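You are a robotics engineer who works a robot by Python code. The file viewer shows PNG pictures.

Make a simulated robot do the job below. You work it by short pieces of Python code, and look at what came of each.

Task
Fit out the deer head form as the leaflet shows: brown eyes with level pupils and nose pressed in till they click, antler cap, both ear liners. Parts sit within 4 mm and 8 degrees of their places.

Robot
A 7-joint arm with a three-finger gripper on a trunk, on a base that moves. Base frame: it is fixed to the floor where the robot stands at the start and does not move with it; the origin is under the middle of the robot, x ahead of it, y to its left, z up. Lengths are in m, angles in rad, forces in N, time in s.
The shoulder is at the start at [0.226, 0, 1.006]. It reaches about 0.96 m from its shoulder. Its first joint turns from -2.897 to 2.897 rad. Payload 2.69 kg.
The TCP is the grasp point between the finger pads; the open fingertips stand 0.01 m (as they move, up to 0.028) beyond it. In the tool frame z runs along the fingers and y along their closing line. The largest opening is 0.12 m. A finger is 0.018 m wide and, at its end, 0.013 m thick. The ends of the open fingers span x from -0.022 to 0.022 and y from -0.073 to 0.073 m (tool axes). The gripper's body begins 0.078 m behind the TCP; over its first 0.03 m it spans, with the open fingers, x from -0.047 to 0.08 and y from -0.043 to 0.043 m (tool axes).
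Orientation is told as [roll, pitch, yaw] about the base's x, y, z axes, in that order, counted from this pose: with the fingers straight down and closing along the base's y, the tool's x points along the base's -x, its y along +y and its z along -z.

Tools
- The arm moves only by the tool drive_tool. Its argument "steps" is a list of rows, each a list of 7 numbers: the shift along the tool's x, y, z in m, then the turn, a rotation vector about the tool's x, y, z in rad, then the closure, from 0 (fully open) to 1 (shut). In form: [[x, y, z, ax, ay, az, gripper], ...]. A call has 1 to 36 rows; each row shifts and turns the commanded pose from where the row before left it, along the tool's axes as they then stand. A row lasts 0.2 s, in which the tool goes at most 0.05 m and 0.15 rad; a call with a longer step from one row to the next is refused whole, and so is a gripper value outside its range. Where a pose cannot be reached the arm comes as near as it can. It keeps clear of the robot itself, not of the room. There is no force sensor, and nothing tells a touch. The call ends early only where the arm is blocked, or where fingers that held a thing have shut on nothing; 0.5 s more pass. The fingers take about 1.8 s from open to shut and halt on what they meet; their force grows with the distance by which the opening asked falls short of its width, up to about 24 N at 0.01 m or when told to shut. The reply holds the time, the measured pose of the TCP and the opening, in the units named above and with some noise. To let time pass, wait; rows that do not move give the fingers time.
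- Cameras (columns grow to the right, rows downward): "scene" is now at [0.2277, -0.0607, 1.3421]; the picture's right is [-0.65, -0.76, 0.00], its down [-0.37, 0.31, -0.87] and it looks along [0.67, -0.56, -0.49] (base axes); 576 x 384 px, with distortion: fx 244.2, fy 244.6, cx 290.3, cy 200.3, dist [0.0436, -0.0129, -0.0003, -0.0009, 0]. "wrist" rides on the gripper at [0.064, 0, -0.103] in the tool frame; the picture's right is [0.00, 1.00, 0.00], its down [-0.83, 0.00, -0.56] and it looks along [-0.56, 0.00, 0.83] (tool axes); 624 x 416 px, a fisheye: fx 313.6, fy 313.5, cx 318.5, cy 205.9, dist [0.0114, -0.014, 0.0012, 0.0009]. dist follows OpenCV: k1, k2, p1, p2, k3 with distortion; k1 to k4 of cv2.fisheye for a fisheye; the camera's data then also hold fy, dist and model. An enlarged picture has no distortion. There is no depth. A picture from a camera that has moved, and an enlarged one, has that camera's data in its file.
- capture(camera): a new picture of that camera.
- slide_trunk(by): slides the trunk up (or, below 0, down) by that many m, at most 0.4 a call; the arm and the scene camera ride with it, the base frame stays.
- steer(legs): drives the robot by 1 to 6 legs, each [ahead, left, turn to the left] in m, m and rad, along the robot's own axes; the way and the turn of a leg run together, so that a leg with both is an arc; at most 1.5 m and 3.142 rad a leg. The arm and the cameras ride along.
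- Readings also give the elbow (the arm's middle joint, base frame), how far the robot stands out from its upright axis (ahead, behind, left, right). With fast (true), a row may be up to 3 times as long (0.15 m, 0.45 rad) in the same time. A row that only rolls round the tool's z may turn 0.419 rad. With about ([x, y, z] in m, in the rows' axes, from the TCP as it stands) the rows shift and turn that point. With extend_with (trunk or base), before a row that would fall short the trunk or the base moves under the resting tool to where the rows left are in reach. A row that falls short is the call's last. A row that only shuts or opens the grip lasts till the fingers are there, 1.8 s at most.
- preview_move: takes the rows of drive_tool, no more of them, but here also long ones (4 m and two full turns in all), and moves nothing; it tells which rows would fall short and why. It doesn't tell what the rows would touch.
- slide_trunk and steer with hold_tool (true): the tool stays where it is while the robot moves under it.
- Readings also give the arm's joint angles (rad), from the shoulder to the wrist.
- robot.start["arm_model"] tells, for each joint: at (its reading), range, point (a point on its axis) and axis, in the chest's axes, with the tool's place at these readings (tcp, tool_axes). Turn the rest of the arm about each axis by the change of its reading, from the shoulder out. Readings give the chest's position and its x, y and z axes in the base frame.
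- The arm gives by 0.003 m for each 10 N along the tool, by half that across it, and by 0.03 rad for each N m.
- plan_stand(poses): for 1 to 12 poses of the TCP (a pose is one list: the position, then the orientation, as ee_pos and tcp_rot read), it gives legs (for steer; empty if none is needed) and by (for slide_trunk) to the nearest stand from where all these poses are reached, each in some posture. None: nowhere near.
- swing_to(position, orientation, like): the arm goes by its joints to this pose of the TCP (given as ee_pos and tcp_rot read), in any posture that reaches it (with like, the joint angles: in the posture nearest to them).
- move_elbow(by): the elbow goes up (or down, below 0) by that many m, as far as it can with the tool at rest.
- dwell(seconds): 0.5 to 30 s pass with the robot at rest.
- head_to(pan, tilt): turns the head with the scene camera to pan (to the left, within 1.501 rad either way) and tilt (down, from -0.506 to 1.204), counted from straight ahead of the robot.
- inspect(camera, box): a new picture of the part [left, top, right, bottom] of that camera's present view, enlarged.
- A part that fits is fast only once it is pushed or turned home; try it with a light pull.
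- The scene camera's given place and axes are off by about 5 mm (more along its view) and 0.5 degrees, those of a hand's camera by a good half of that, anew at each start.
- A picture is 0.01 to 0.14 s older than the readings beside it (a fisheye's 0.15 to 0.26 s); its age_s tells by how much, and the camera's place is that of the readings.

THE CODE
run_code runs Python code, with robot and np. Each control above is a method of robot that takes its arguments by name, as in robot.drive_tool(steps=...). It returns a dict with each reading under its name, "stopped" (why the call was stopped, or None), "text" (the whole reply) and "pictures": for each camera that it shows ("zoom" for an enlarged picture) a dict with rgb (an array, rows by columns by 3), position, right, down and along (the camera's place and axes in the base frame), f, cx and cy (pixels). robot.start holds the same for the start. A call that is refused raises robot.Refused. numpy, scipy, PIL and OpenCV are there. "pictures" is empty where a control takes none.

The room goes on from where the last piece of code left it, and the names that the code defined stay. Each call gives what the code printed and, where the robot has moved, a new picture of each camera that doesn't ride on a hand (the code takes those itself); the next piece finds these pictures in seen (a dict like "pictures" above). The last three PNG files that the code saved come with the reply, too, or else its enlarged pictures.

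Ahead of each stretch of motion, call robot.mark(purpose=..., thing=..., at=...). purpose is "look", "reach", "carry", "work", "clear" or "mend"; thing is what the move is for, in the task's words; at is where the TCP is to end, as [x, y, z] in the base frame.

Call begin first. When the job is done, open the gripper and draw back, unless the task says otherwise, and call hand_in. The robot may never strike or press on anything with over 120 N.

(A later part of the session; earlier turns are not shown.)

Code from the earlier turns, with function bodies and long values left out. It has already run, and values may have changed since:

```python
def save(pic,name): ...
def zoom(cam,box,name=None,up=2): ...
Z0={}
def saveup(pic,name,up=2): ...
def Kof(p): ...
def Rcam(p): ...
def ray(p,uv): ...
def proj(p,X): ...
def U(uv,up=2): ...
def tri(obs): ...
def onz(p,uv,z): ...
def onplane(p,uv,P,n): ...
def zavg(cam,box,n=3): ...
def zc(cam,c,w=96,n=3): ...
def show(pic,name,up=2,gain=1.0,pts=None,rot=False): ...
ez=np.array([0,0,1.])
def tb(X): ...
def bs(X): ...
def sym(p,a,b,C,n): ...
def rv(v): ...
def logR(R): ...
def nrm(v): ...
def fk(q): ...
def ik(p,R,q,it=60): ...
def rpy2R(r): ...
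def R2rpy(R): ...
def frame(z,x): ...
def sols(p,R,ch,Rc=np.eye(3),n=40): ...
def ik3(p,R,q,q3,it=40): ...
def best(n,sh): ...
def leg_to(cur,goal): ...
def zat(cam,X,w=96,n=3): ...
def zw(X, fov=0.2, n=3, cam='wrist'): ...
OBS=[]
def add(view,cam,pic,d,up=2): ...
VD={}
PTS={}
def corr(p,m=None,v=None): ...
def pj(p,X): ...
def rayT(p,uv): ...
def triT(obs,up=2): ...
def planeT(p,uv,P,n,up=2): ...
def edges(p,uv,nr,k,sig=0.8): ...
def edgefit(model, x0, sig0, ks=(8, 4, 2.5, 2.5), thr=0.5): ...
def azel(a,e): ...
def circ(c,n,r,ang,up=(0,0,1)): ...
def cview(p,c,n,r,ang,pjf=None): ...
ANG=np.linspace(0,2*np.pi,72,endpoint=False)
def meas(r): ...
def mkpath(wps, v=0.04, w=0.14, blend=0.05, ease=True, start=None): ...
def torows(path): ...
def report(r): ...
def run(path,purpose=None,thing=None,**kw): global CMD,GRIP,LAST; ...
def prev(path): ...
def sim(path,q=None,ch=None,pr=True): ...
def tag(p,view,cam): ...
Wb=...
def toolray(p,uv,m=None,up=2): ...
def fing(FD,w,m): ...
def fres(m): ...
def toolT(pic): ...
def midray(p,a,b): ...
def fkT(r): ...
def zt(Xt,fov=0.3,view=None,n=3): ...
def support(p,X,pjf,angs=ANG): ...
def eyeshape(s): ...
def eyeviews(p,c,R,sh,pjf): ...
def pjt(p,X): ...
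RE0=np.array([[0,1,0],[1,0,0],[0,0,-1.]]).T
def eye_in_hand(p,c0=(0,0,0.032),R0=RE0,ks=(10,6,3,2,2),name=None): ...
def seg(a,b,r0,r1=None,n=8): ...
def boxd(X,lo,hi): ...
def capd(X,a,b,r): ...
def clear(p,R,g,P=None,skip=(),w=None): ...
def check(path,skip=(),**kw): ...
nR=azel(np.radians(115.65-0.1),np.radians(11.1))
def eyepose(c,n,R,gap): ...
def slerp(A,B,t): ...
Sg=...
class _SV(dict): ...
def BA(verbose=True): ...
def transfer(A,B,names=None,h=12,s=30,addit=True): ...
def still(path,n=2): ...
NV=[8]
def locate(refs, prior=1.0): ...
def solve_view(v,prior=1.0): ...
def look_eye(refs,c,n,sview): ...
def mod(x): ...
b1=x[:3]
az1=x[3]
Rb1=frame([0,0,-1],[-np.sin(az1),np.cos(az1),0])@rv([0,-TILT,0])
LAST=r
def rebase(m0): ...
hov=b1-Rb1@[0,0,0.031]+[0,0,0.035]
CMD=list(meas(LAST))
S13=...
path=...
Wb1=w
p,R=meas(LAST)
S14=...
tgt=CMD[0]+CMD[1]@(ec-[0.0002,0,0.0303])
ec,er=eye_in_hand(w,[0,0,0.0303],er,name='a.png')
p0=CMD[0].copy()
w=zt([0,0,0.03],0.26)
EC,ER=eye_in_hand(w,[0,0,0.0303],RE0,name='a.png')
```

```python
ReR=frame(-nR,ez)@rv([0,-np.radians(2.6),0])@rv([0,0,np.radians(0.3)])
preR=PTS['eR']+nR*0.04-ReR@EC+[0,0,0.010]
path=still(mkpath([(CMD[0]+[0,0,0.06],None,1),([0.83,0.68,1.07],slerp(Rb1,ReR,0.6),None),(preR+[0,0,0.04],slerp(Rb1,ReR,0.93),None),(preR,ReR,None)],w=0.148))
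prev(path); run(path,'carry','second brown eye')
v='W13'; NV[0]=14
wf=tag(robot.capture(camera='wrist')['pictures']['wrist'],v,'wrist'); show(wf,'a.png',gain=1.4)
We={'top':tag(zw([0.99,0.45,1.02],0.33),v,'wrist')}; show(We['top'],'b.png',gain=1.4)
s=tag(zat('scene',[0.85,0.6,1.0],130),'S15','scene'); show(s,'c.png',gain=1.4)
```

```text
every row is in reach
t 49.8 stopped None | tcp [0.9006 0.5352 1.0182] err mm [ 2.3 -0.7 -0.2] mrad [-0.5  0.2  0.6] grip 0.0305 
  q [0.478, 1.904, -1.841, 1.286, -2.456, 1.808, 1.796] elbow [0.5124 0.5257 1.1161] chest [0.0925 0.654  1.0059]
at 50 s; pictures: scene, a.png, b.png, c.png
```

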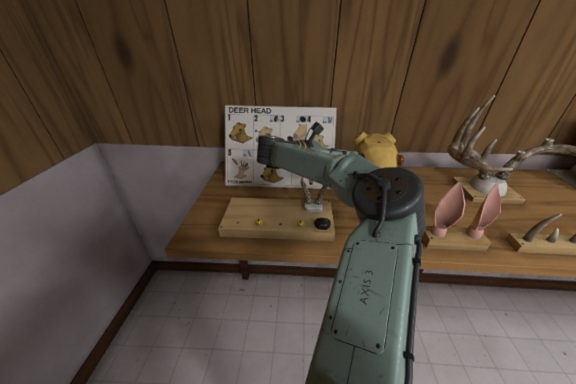

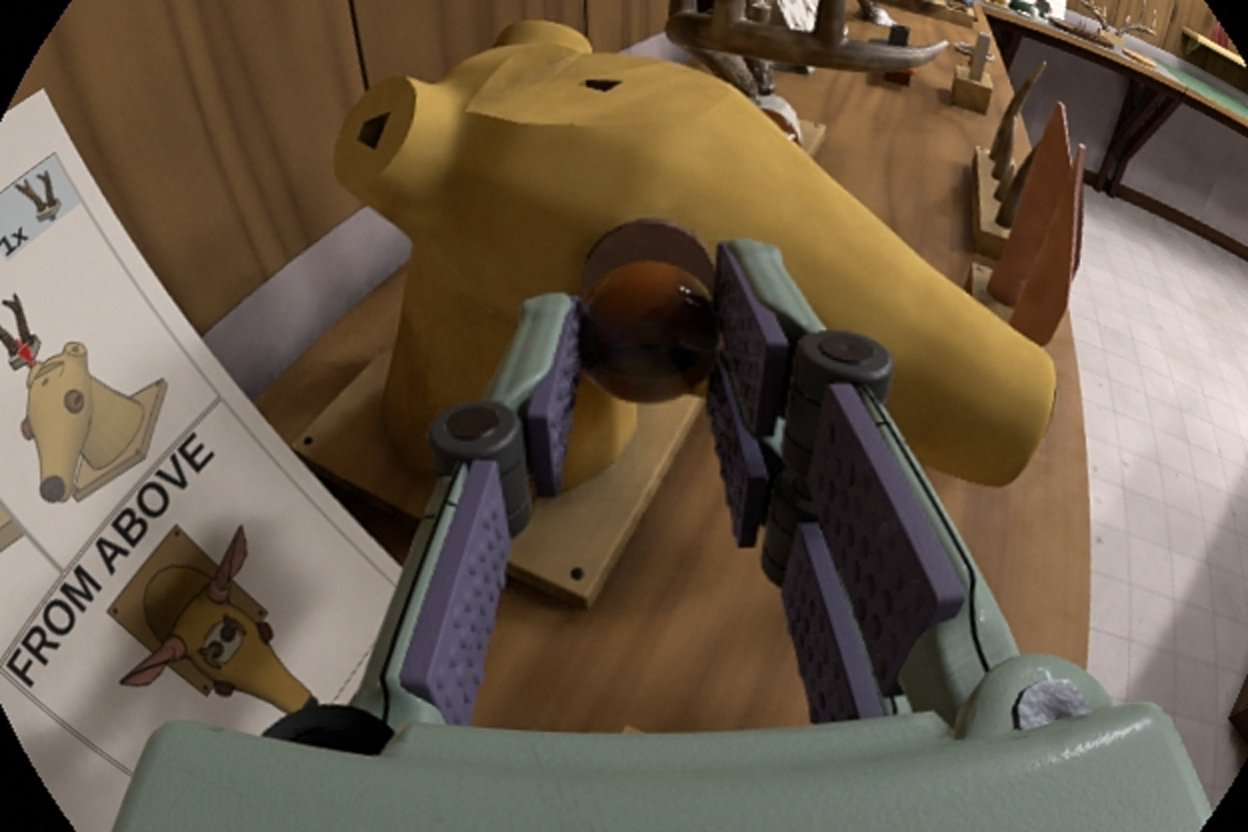

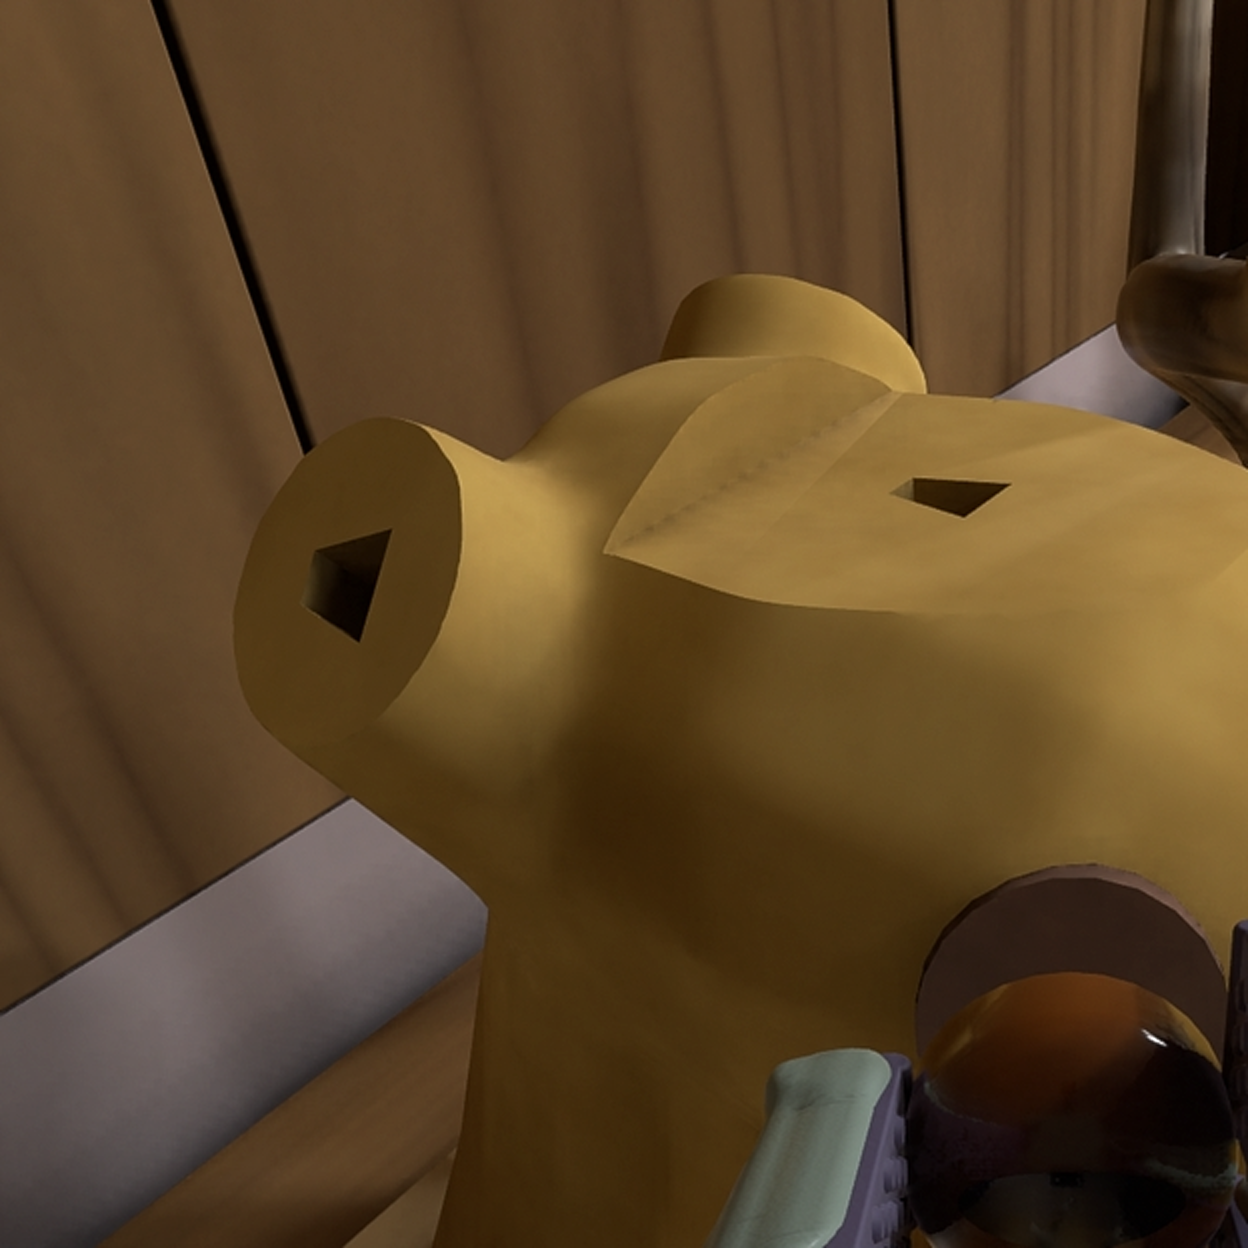

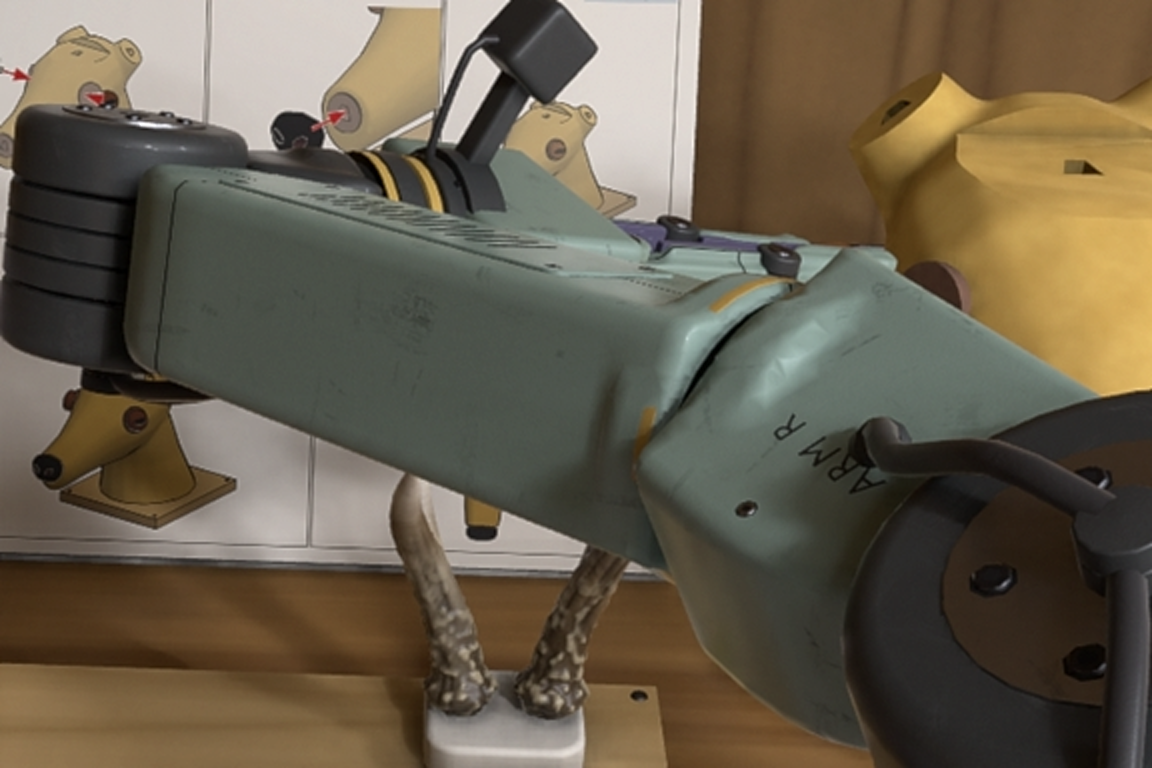

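```python
We['board']=tag(zw([1.03,0.497,0.835],0.30),v,'wrist'); We['leaf']=tag(zw([1.05,0.615,0.875],0.17),v,'wrist'); We['ear']=tag(zw([1.033,0.473,1.027],0.11),v,'wrist'); We['liners']=tag(zw([0.76,0.24,0.93],0.17),v,'wrist')
show(We['board'],'a.png',gain=1.8); show(We['leaf'],'b.png',gain=1.5); show(We['liners'],'c.png',gain=1.5)
```

```text
at 50 s; pictures: a.png, b.png, c.png
```

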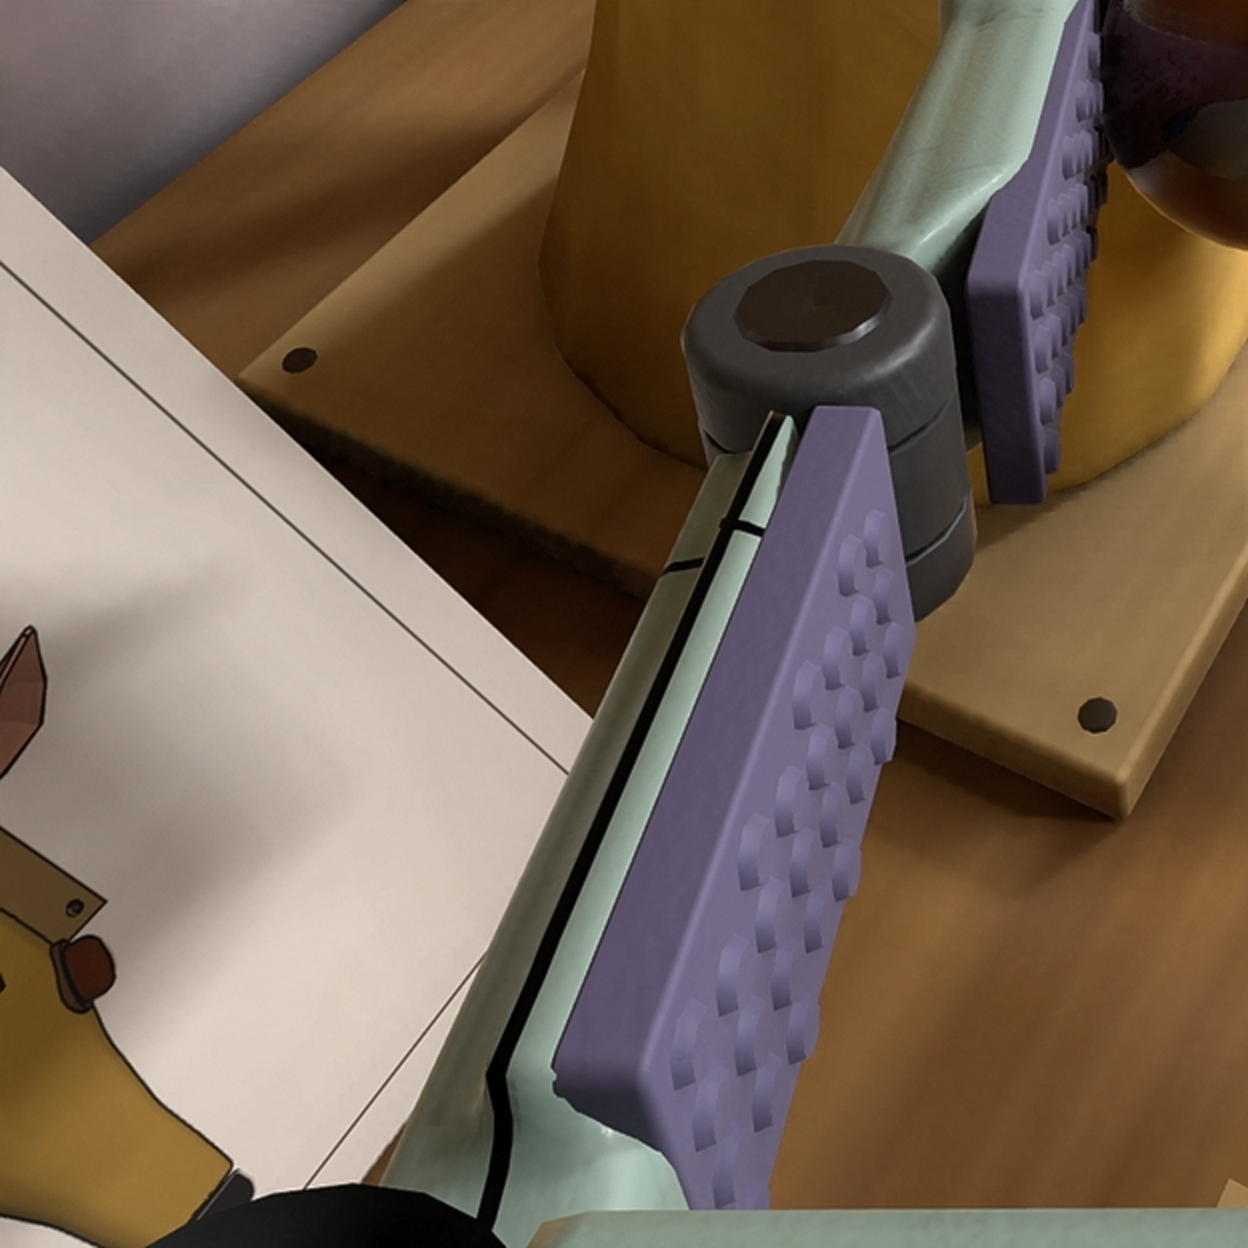

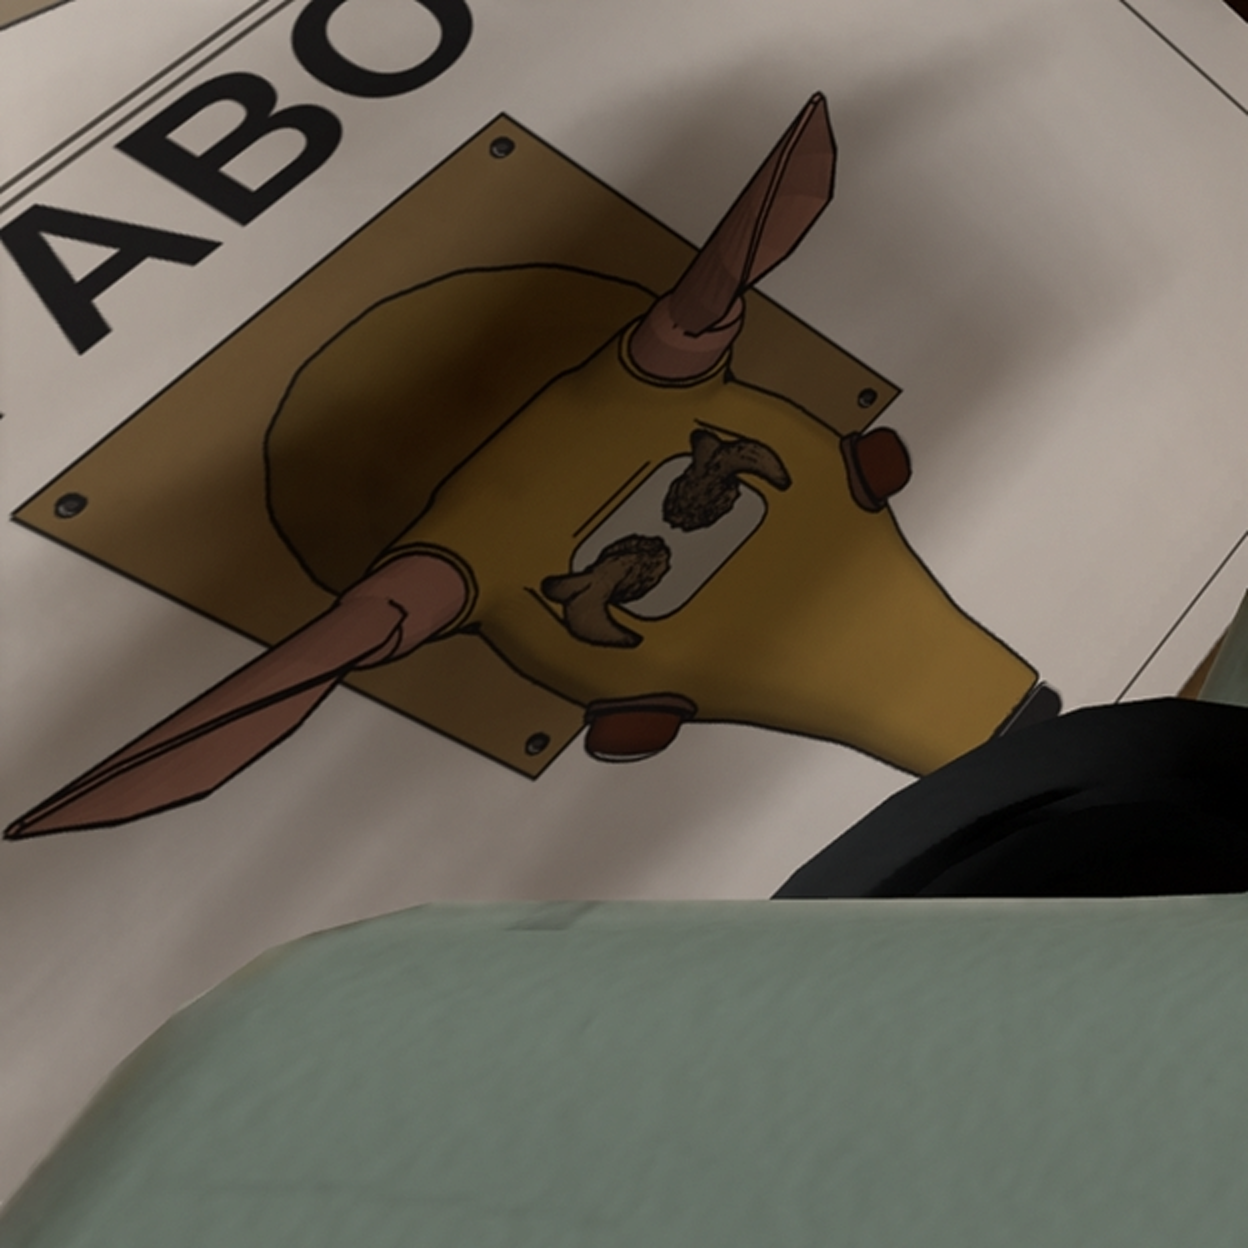

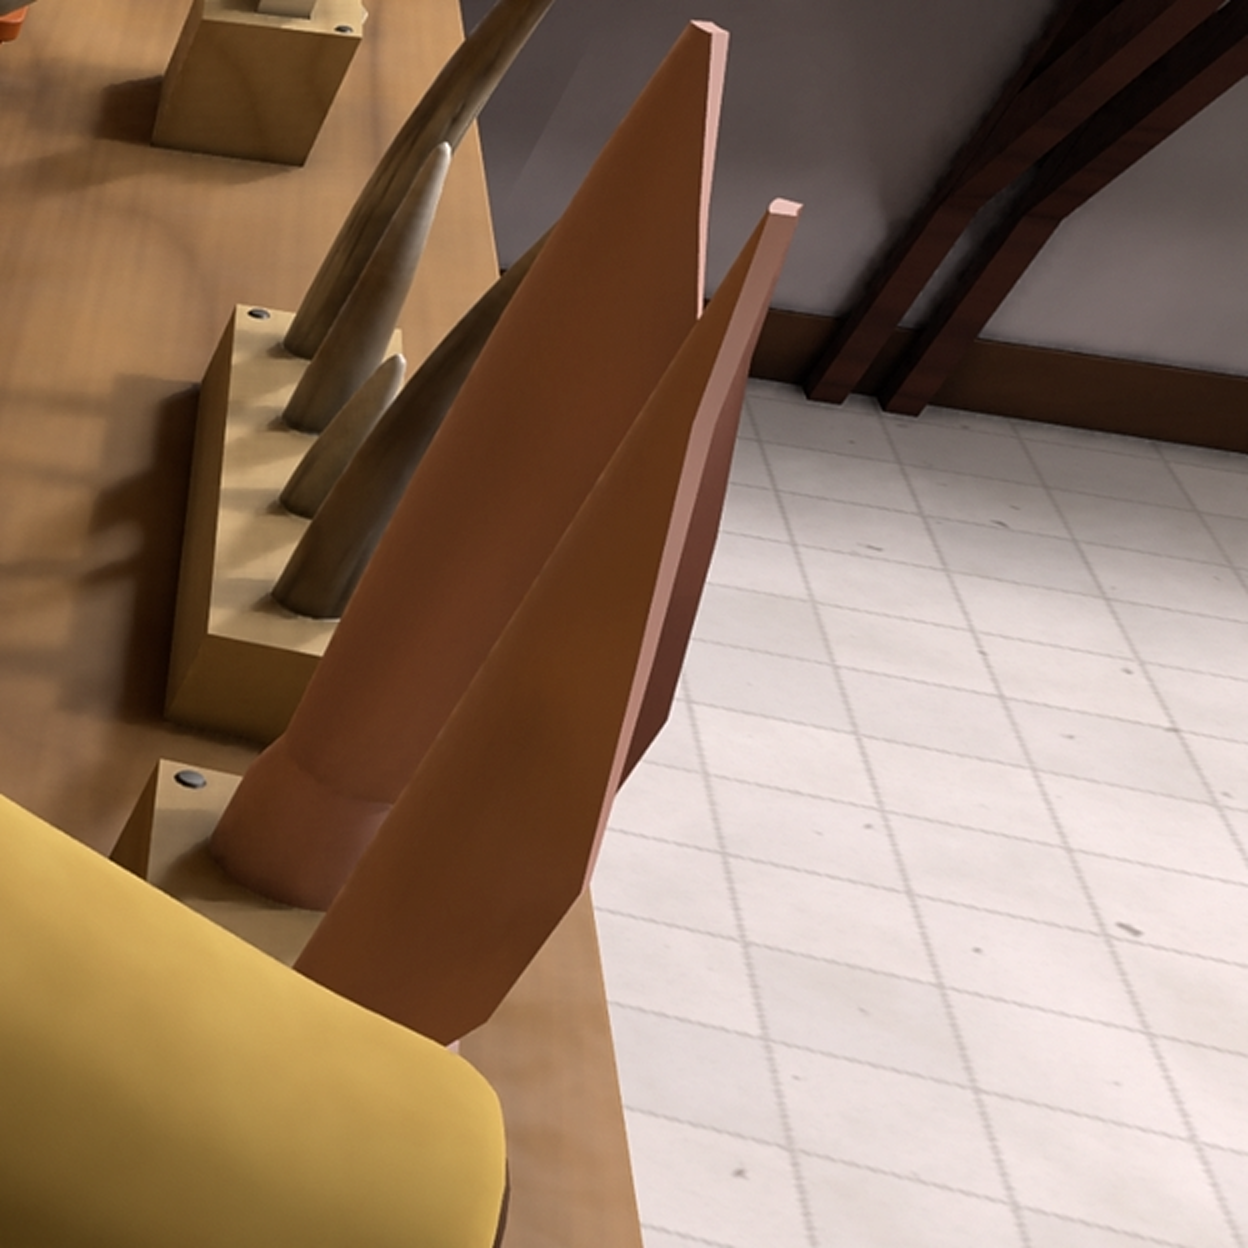

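```python
OBS[:]=[o for o in OBS if o[0] not in ('W9','W10','W11','W6')]
add(v,'wrist',We['top'],dict(tFL=(964,517),tFR=(1012,483),tBR=(913,478),tBL=(889,493),RE1=(393,528),RE2=(314,550),RE3=(301,603),RE4=(360,643)))
add(v,'wrist',We['board'],dict(hBL=(299.5,360),hFL=(1097,714.5)))
add(v,'wrist',We['liners'],dict(A_t=(785,206),B_t=(709,26),earS2=(190,779)))
add('S0','scene',Z0['ears'],dict(earS2=(815,556)))
BA(['eL','eR','hFR','hFL','hBR','hBL','tFL','tFR','tBR','tBL','RE1','RE2','RE3','RE4','LE1','LE2','LE3','LE4','nTL','nTR','nBL','nBR'])
pt,Rt=toolT(We['top']); print(pt,meas(LAST)[0],VD[v])
print('socket in tool',Rt.T@(PTS['eR']-pt),Rt.T@nR)
w=zt([0,0,0.04],0.24,v); ec,er=eye_in_hand(w,EC,ks=(6,3,2,2)); show(w,'a.png',gain=2.2,pts=pj(w,circ(PTS['eR'],nR,0.02,ANG)))
```

```text
cost 86.6 dof 232 scene [ 0.0009 -0.0021 -0.0022  0.0011 -0.0006 -0.0056] wrist [-0.0026 -0.0019  0.0029 -0.005   0.0022  0.004 ] sd [0.0003 0.0004 0.0006 0.0012 0.0011 0.0013]
worst [('S0', 'LE4', 0.95), ('S1', 'hFR', 0.66), ('W0', 'trayS2', 0.6), ('S0', 'hFR', 0.51), ('S14', 'RE4', 0.47)]
eL [0.9276 0.3584 0.9938] [0.0006 0.0005 0.0006]
eR [0.9273 0.4732 0.994 ] [0.0006 0.0006 0.0006]
tFL [0.9672 0.423  1.0326] [0.0005 0.0005 0.0006]
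tFR [0.967  0.4085 1.0326] [0.0006 0.0005 0.0006]
tBR [0.9805 0.4123 1.0328] [0.0006 0.0005 0.0006]
tBL [0.9806 0.4194 1.0327] [0.0006 0.0005 0.0006]
nTL [0.7861 0.4192 0.9522] [0.0006 0.0006 0.0006]
nTR [0.7862 0.4127 0.9523] [0.0006 0.0006 0.0006]
nBR [0.7862 0.4091 0.9394] [0.0006 0.0006 0.0006]
nBL [0.7862 0.4226 0.9394] [0.0006 0.0006 0.0006]
hBR [1.1422 0.3362 0.8351] [0.0009 0.0008 0.0007]
hFR [0.9524 0.3361 0.8351] [0.0006 0.0006 0.0006]
hFL [0.9527 0.4959 0.8351] [0.0005 0.0005 0.0006]
hBL [1.1415 0.4963 0.8361] [0.0008 0.0013 0.0011]
LE1 [1.0251 0.3646 1.0364] [0.0009 0.0006 0.0006]
LE2 [1.0386 0.3634 1.0323] [0.001  0.0006 0.0006]
LE3 [1.038  0.3578 1.0276] [0.001  0.0007 0.0006]
LE4 [1.0252 0.3541 1.0265] [0.001  0.0007 0.0006]
RE1 [1.024  0.4676 1.037 ] [0.0005 0.001  0.0006]
RE2 [1.0378 0.4689 1.0327] [0.0006 0.0011 0.0007]
RE3 [1.038  0.4735 1.0277] [0.0006 0.0012 0.0007]
RE4 [1.0246 0.4779 1.0269] [0.0005 0.0011 0.0007]
[0.9001 0.5347 1.0178] [0.9006 0.5352 1.0182] [-0.      0.0003  0.0001 -0.0006 -0.0001  0.0002]
socket in tool [-0.0072  0.002   0.071 ] [-0.045  0.001 -0.999]
edgefit n 132 median px 0.2 inl 0.95
eye base in tool [0.0002 0.0003 0.0301] rot deg [ 0.3998  2.0831 -0.3947]
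at 50 s; pictures: a.png
```

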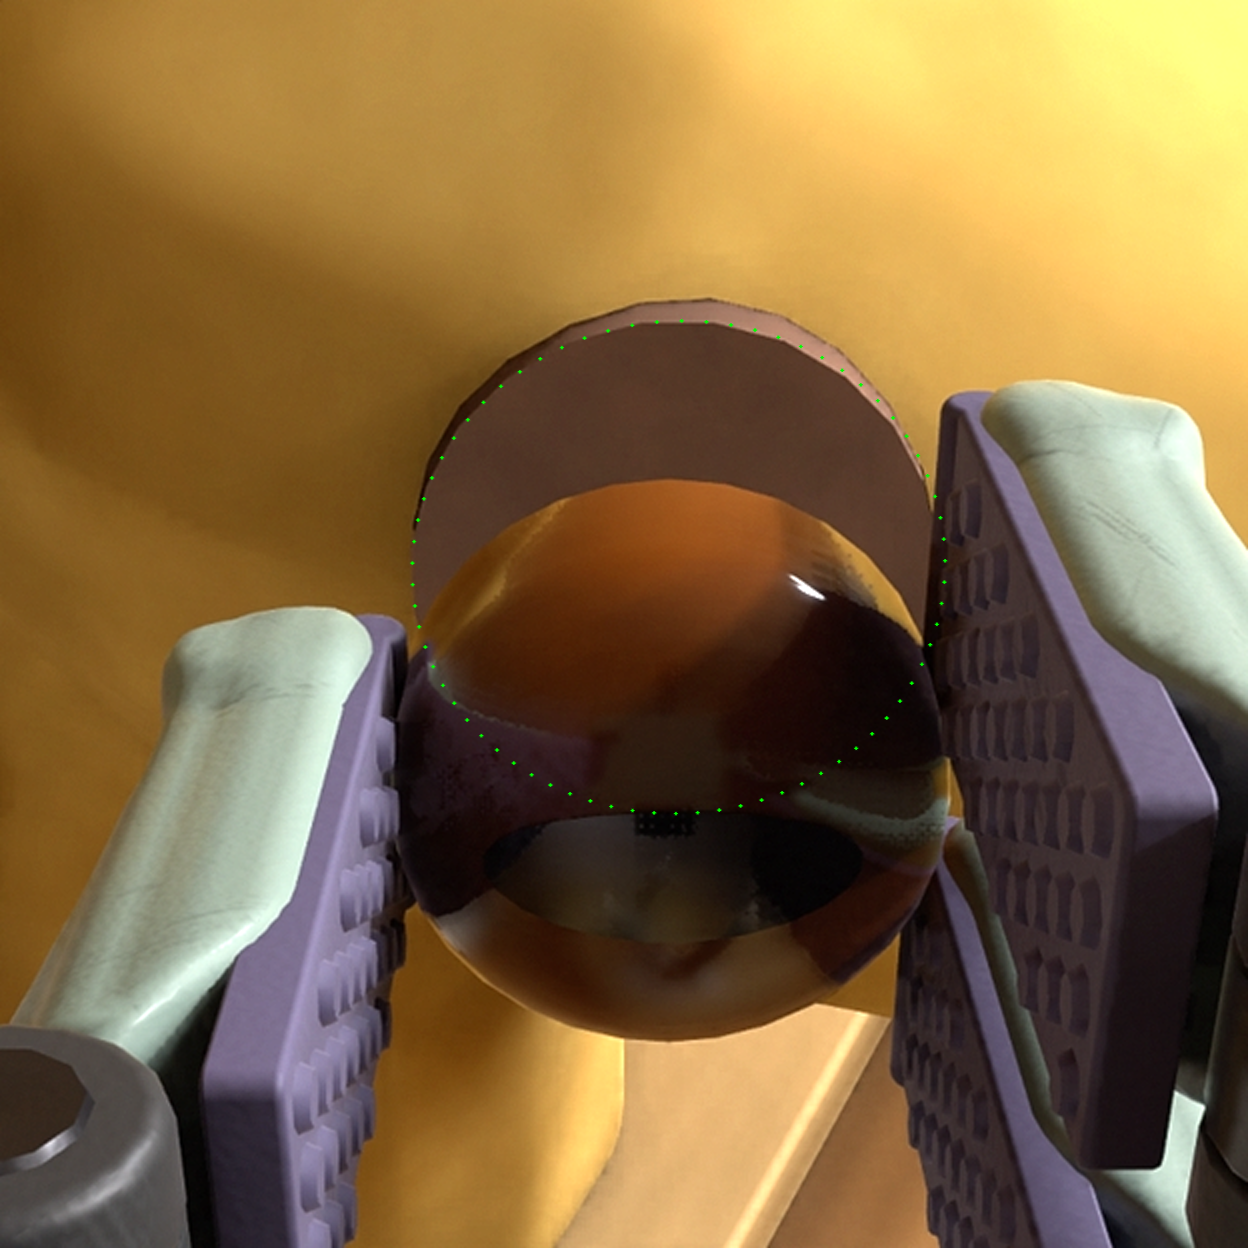

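```python
EC=np.array([0.0002,0.0003,0.0304])
tgt=CMD[0]+(PTS['eR']-pt-Rt@EC)+nR*0.0125
run(still([(CMD[0]*0.75+(tgt+nR*0.008)*0.25,CMD[1],1.0),(CMD[0]*0.35+(tgt+nR*0.008)*0.65,CMD[1],1.0),(tgt+nR*0.006,CMD[1],1.0),(tgt,CMD[1],1.0)]),'carry','second brown eye')
REF_R=[(We['top'],[1.0,0.45,1.03],0.33),(We['board'],[1.03,0.497,0.835],0.33),(We['liners'],[0.76,0.24,0.94],0.2)]
pt,Rt,ec,er,w,s=look_eye(REF_R,PTS['eR'],nR,'S16'); show(w,'a.png',gain=2.2,pts=pj(w,circ(PTS['eR'],nR,0.02,ANG)))
d=PTS['eR']-pt-Rt@ec; print('lateral mm',(d-nR*(d@nR))*1e3,'gap',-d@nR)
```

```text
t 51.1 stopped None | tcp [0.9085 0.5126 1.0037] err mm [ 0.8  0.3 -0.3] mrad [-2.1  1.3 -1.2] grip 0.0305 
  q [0.499, 1.88, -1.859, 1.26, -2.475, 1.756, 1.794] elbow [0.5146 0.5171 1.109 ] chest [0.0926 0.654  1.0059]
transferred ['tFL', 'tFR', 'tBR', 'tBL', 'RE1', 'RE2', 'RE3', 'RE4']
transferred ['hBL', 'hFL']
transferred ['B_t', 'earS2']
W14 n 12 rms px 0.54 dv [ 0.0004  0.0002  0.0002 -0.001   0.0001  0.001 ]
tool [0.9093 0.5122 1.0033] socket in tool [0.0012 0.0006 0.0439] [-0.0482  0.0001 -0.9988]
edgefit n 141 median px 0.22 inl 0.95
eye base in tool [0.0002 0.0003 0.0302] rot deg [ 0.2873  2.0982 -0.3645]
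socket - eye base (tool, mm) [ 1.06  0.29 13.72]
lateral mm [-0.2264 -0.1922  0.3861] gap 0.013757918886949421
at 51 s; pictures: scene, b.png, a.png
```

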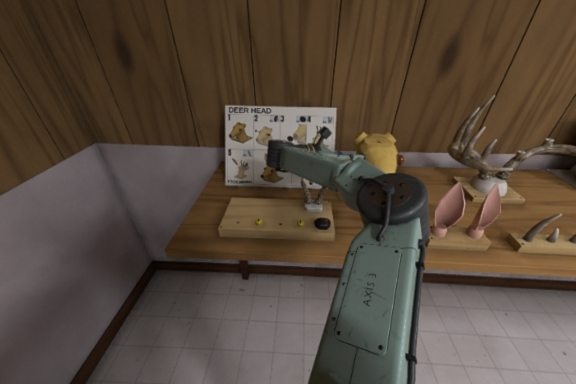

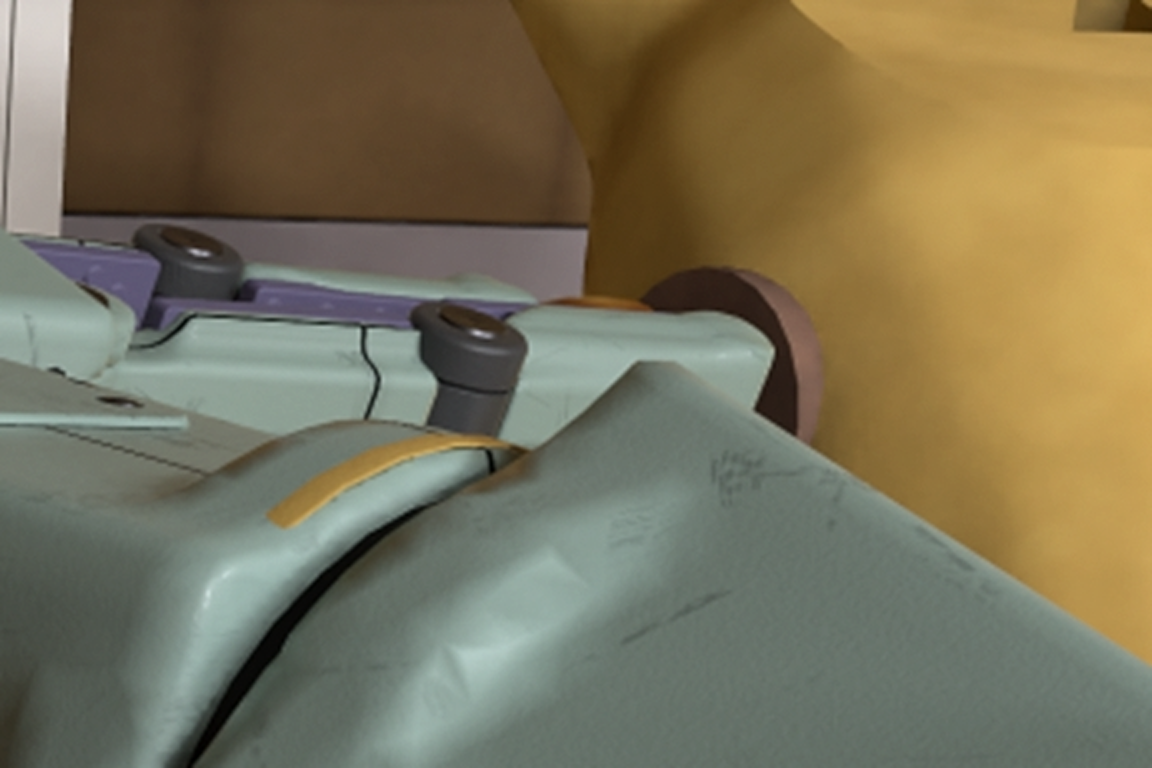

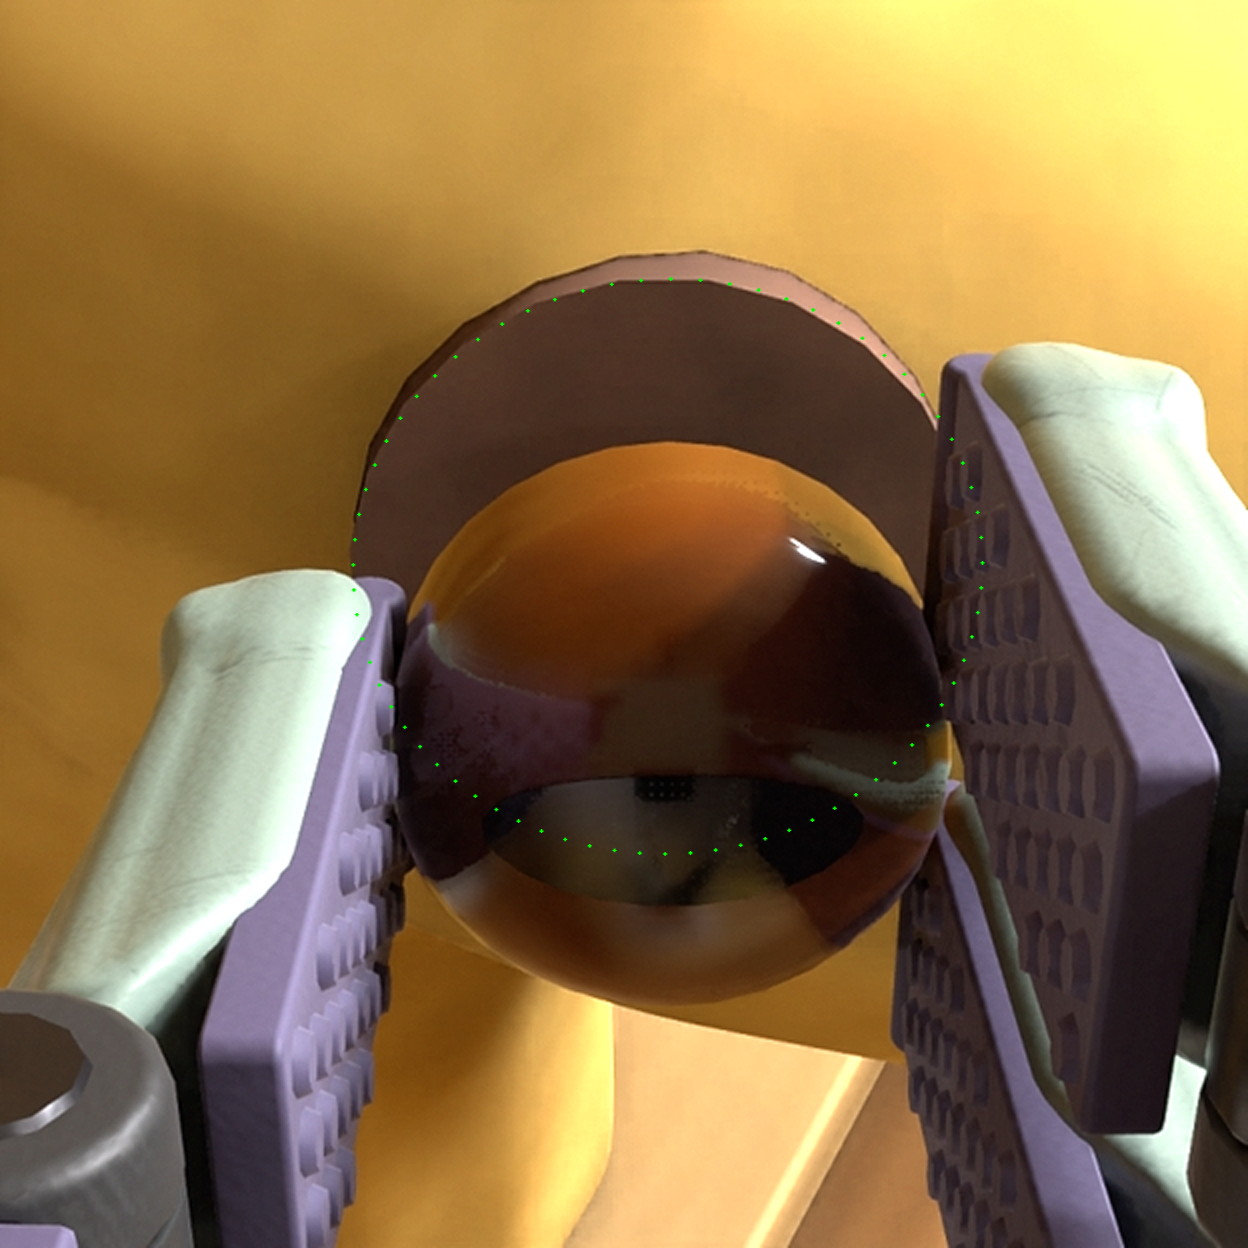

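```python
seat=CMD[0]+d
run(still([(seat+nR*g,CMD[1],1.0) for g in (0.0115,0.009,0.0065,0.004,0.001,-0.002,-0.0055)]),'work','second brown eye')
pt,Rt,ec,er,w,s=look_eye(REF_R,PTS['eR'],nR,'S17'); show(w,'a.png',gain=2.2,pts=pj(w,circ(PTS['eR'],nR,0.02,ANG)))
d=PTS['eR']-pt-Rt@ec; print('lateral mm',(d-nR*(d@nR))*1e3,'gap',-d@nR)
```

```text
t 53.0 stopped None | tcp [0.916  0.4997 1.0012] err mm [0.3 4.7 0.5] mrad [ 0.3  3.2 -1.1] grip 0.0305 
  q [0.504, 1.869, -1.864, 1.229, -2.48, 1.726, 1.782] elbow [0.5116 0.5178 1.0988] chest [0.0921 0.6548 1.0058]
transferred ['tFL', 'tFR', 'tBR', 'tBL', 'RE1', 'RE2', 'RE3', 'RE4']
transferred ['hBL', 'hFL']
transferred ['A_t', 'B_t', 'earS2']
W15 n 13 rms px 0.47 dv [ 0.0004  0.0005  0.0009 -0.0019  0.0009  0.0014]
tool [0.9152 0.5001 1.0011] socket in tool [0.0002 0.0006 0.0303] [-0.0499  0.0021 -0.9988]
edgefit n 142 median px 0.23 inl 0.95
eye base in tool [0.0001 0.0003 0.0303] rot deg [ 0.1796  1.3025 -0.2492]
socket - eye base (tool, mm) [0.16 0.37 0.04]
lateral mm [-0.3181 -0.1856  0.1541] gap 4.492533206463129e-05
at 53 s; pictures: scene, b.png, a.png
```

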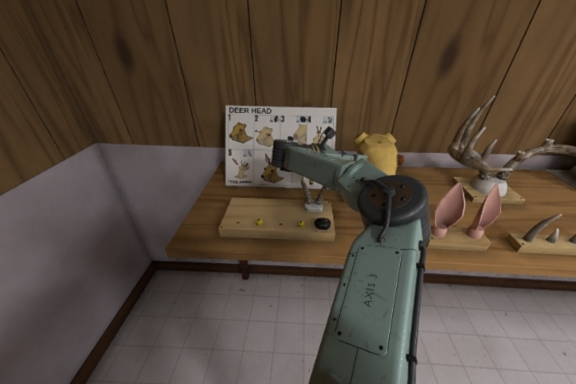

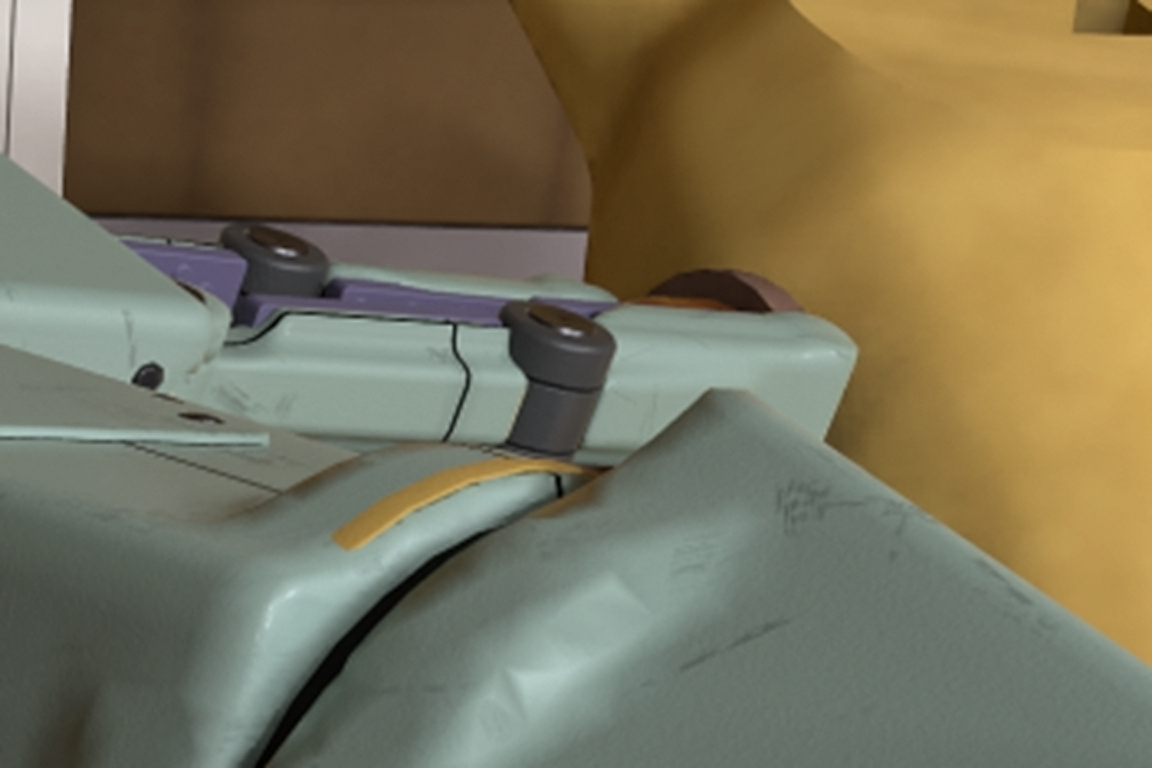

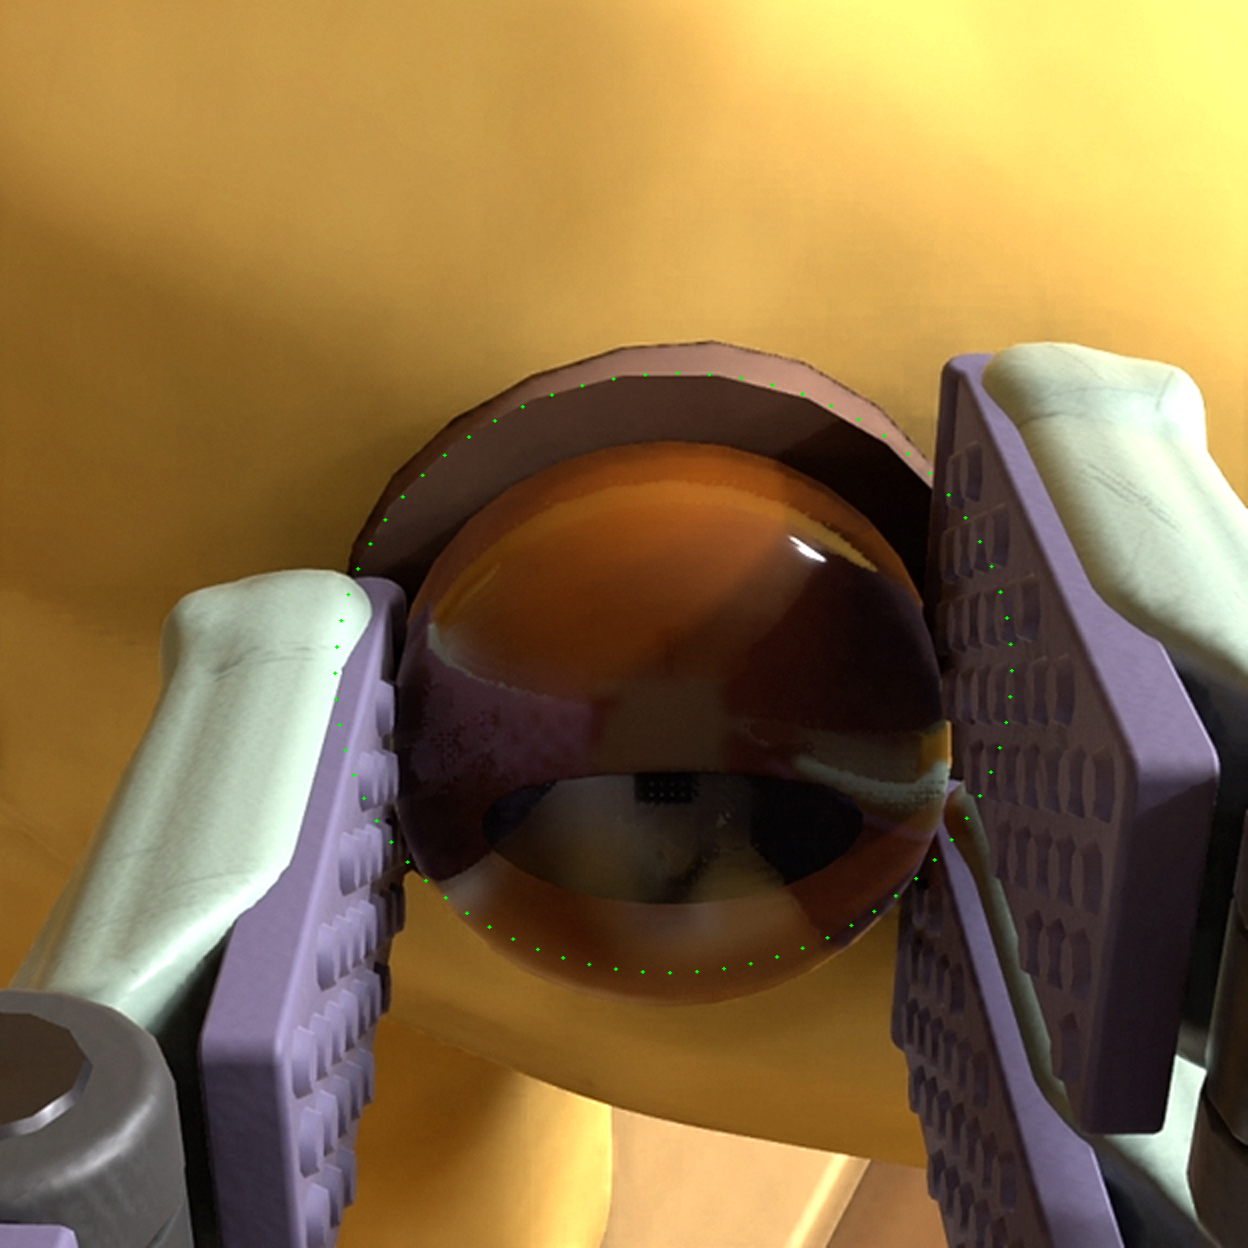

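```python
run(still([(seat+nR*g,CMD[1],1.0) for g in (-0.007,-0.007,-0.003,0.0,0.0028)]),'work','second brown eye')
pt,Rt,ec,er,w,s=look_eye(REF_R,PTS['eR'],nR,'S18')
d=PTS['eR']-pt-Rt@ec; print('lateral mm',(d-nR*(d@nR))*1e3,'gap',-d@nR,'pupil dir',Rt@er[:,0])
show(Wb['nose'],'a.png',gain=2.2); show(S13['cap'],'b.png',gain=1.5); show(Sg['leaf2'],'c.png',gain=1.5)
```

```text
t 54.5 stopped None | tcp [0.9158 0.4996 1.0011] err mm [ 3.7 -2.7 -1.2] mrad [-3.   0.8  2.8] grip 0.0305 
  q [0.504, 1.873, -1.864, 1.234, -2.484, 1.73, 1.784] elbow [0.5144 0.5171 1.1033] chest [0.0937 0.6543 1.0066]
transferred ['tFL', 'tFR', 'tBR', 'tBL', 'RE1', 'RE2', 'RE3', 'RE4']
transferred ['hBL', 'hFL']
transferred ['B_t', 'earS2']
W16 n 12 rms px 0.48 dv [ 0.0006  0.0008  0.0001 -0.0024  0.0005  0.0005]
tool [0.9152 0.5    1.001 ] socket in tool [0.0002 0.0006 0.0303] [-0.0478  0.0009 -0.9989]
edgefit n 143 median px 0.24 inl 0.96
eye base in tool [0.     0.0003 0.0303] rot deg [ 0.071   1.2292 -0.3074]
socket - eye base (tool, mm) [ 0.16  0.36 -0.01]
lateral mm [-0.3081 -0.181   0.1552] gap -3.0135145023490232e-06 pupil dir [-0.9015 -0.4328  0.0057]
at 55 s; pictures: scene, a.png, b.png, c.png
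```

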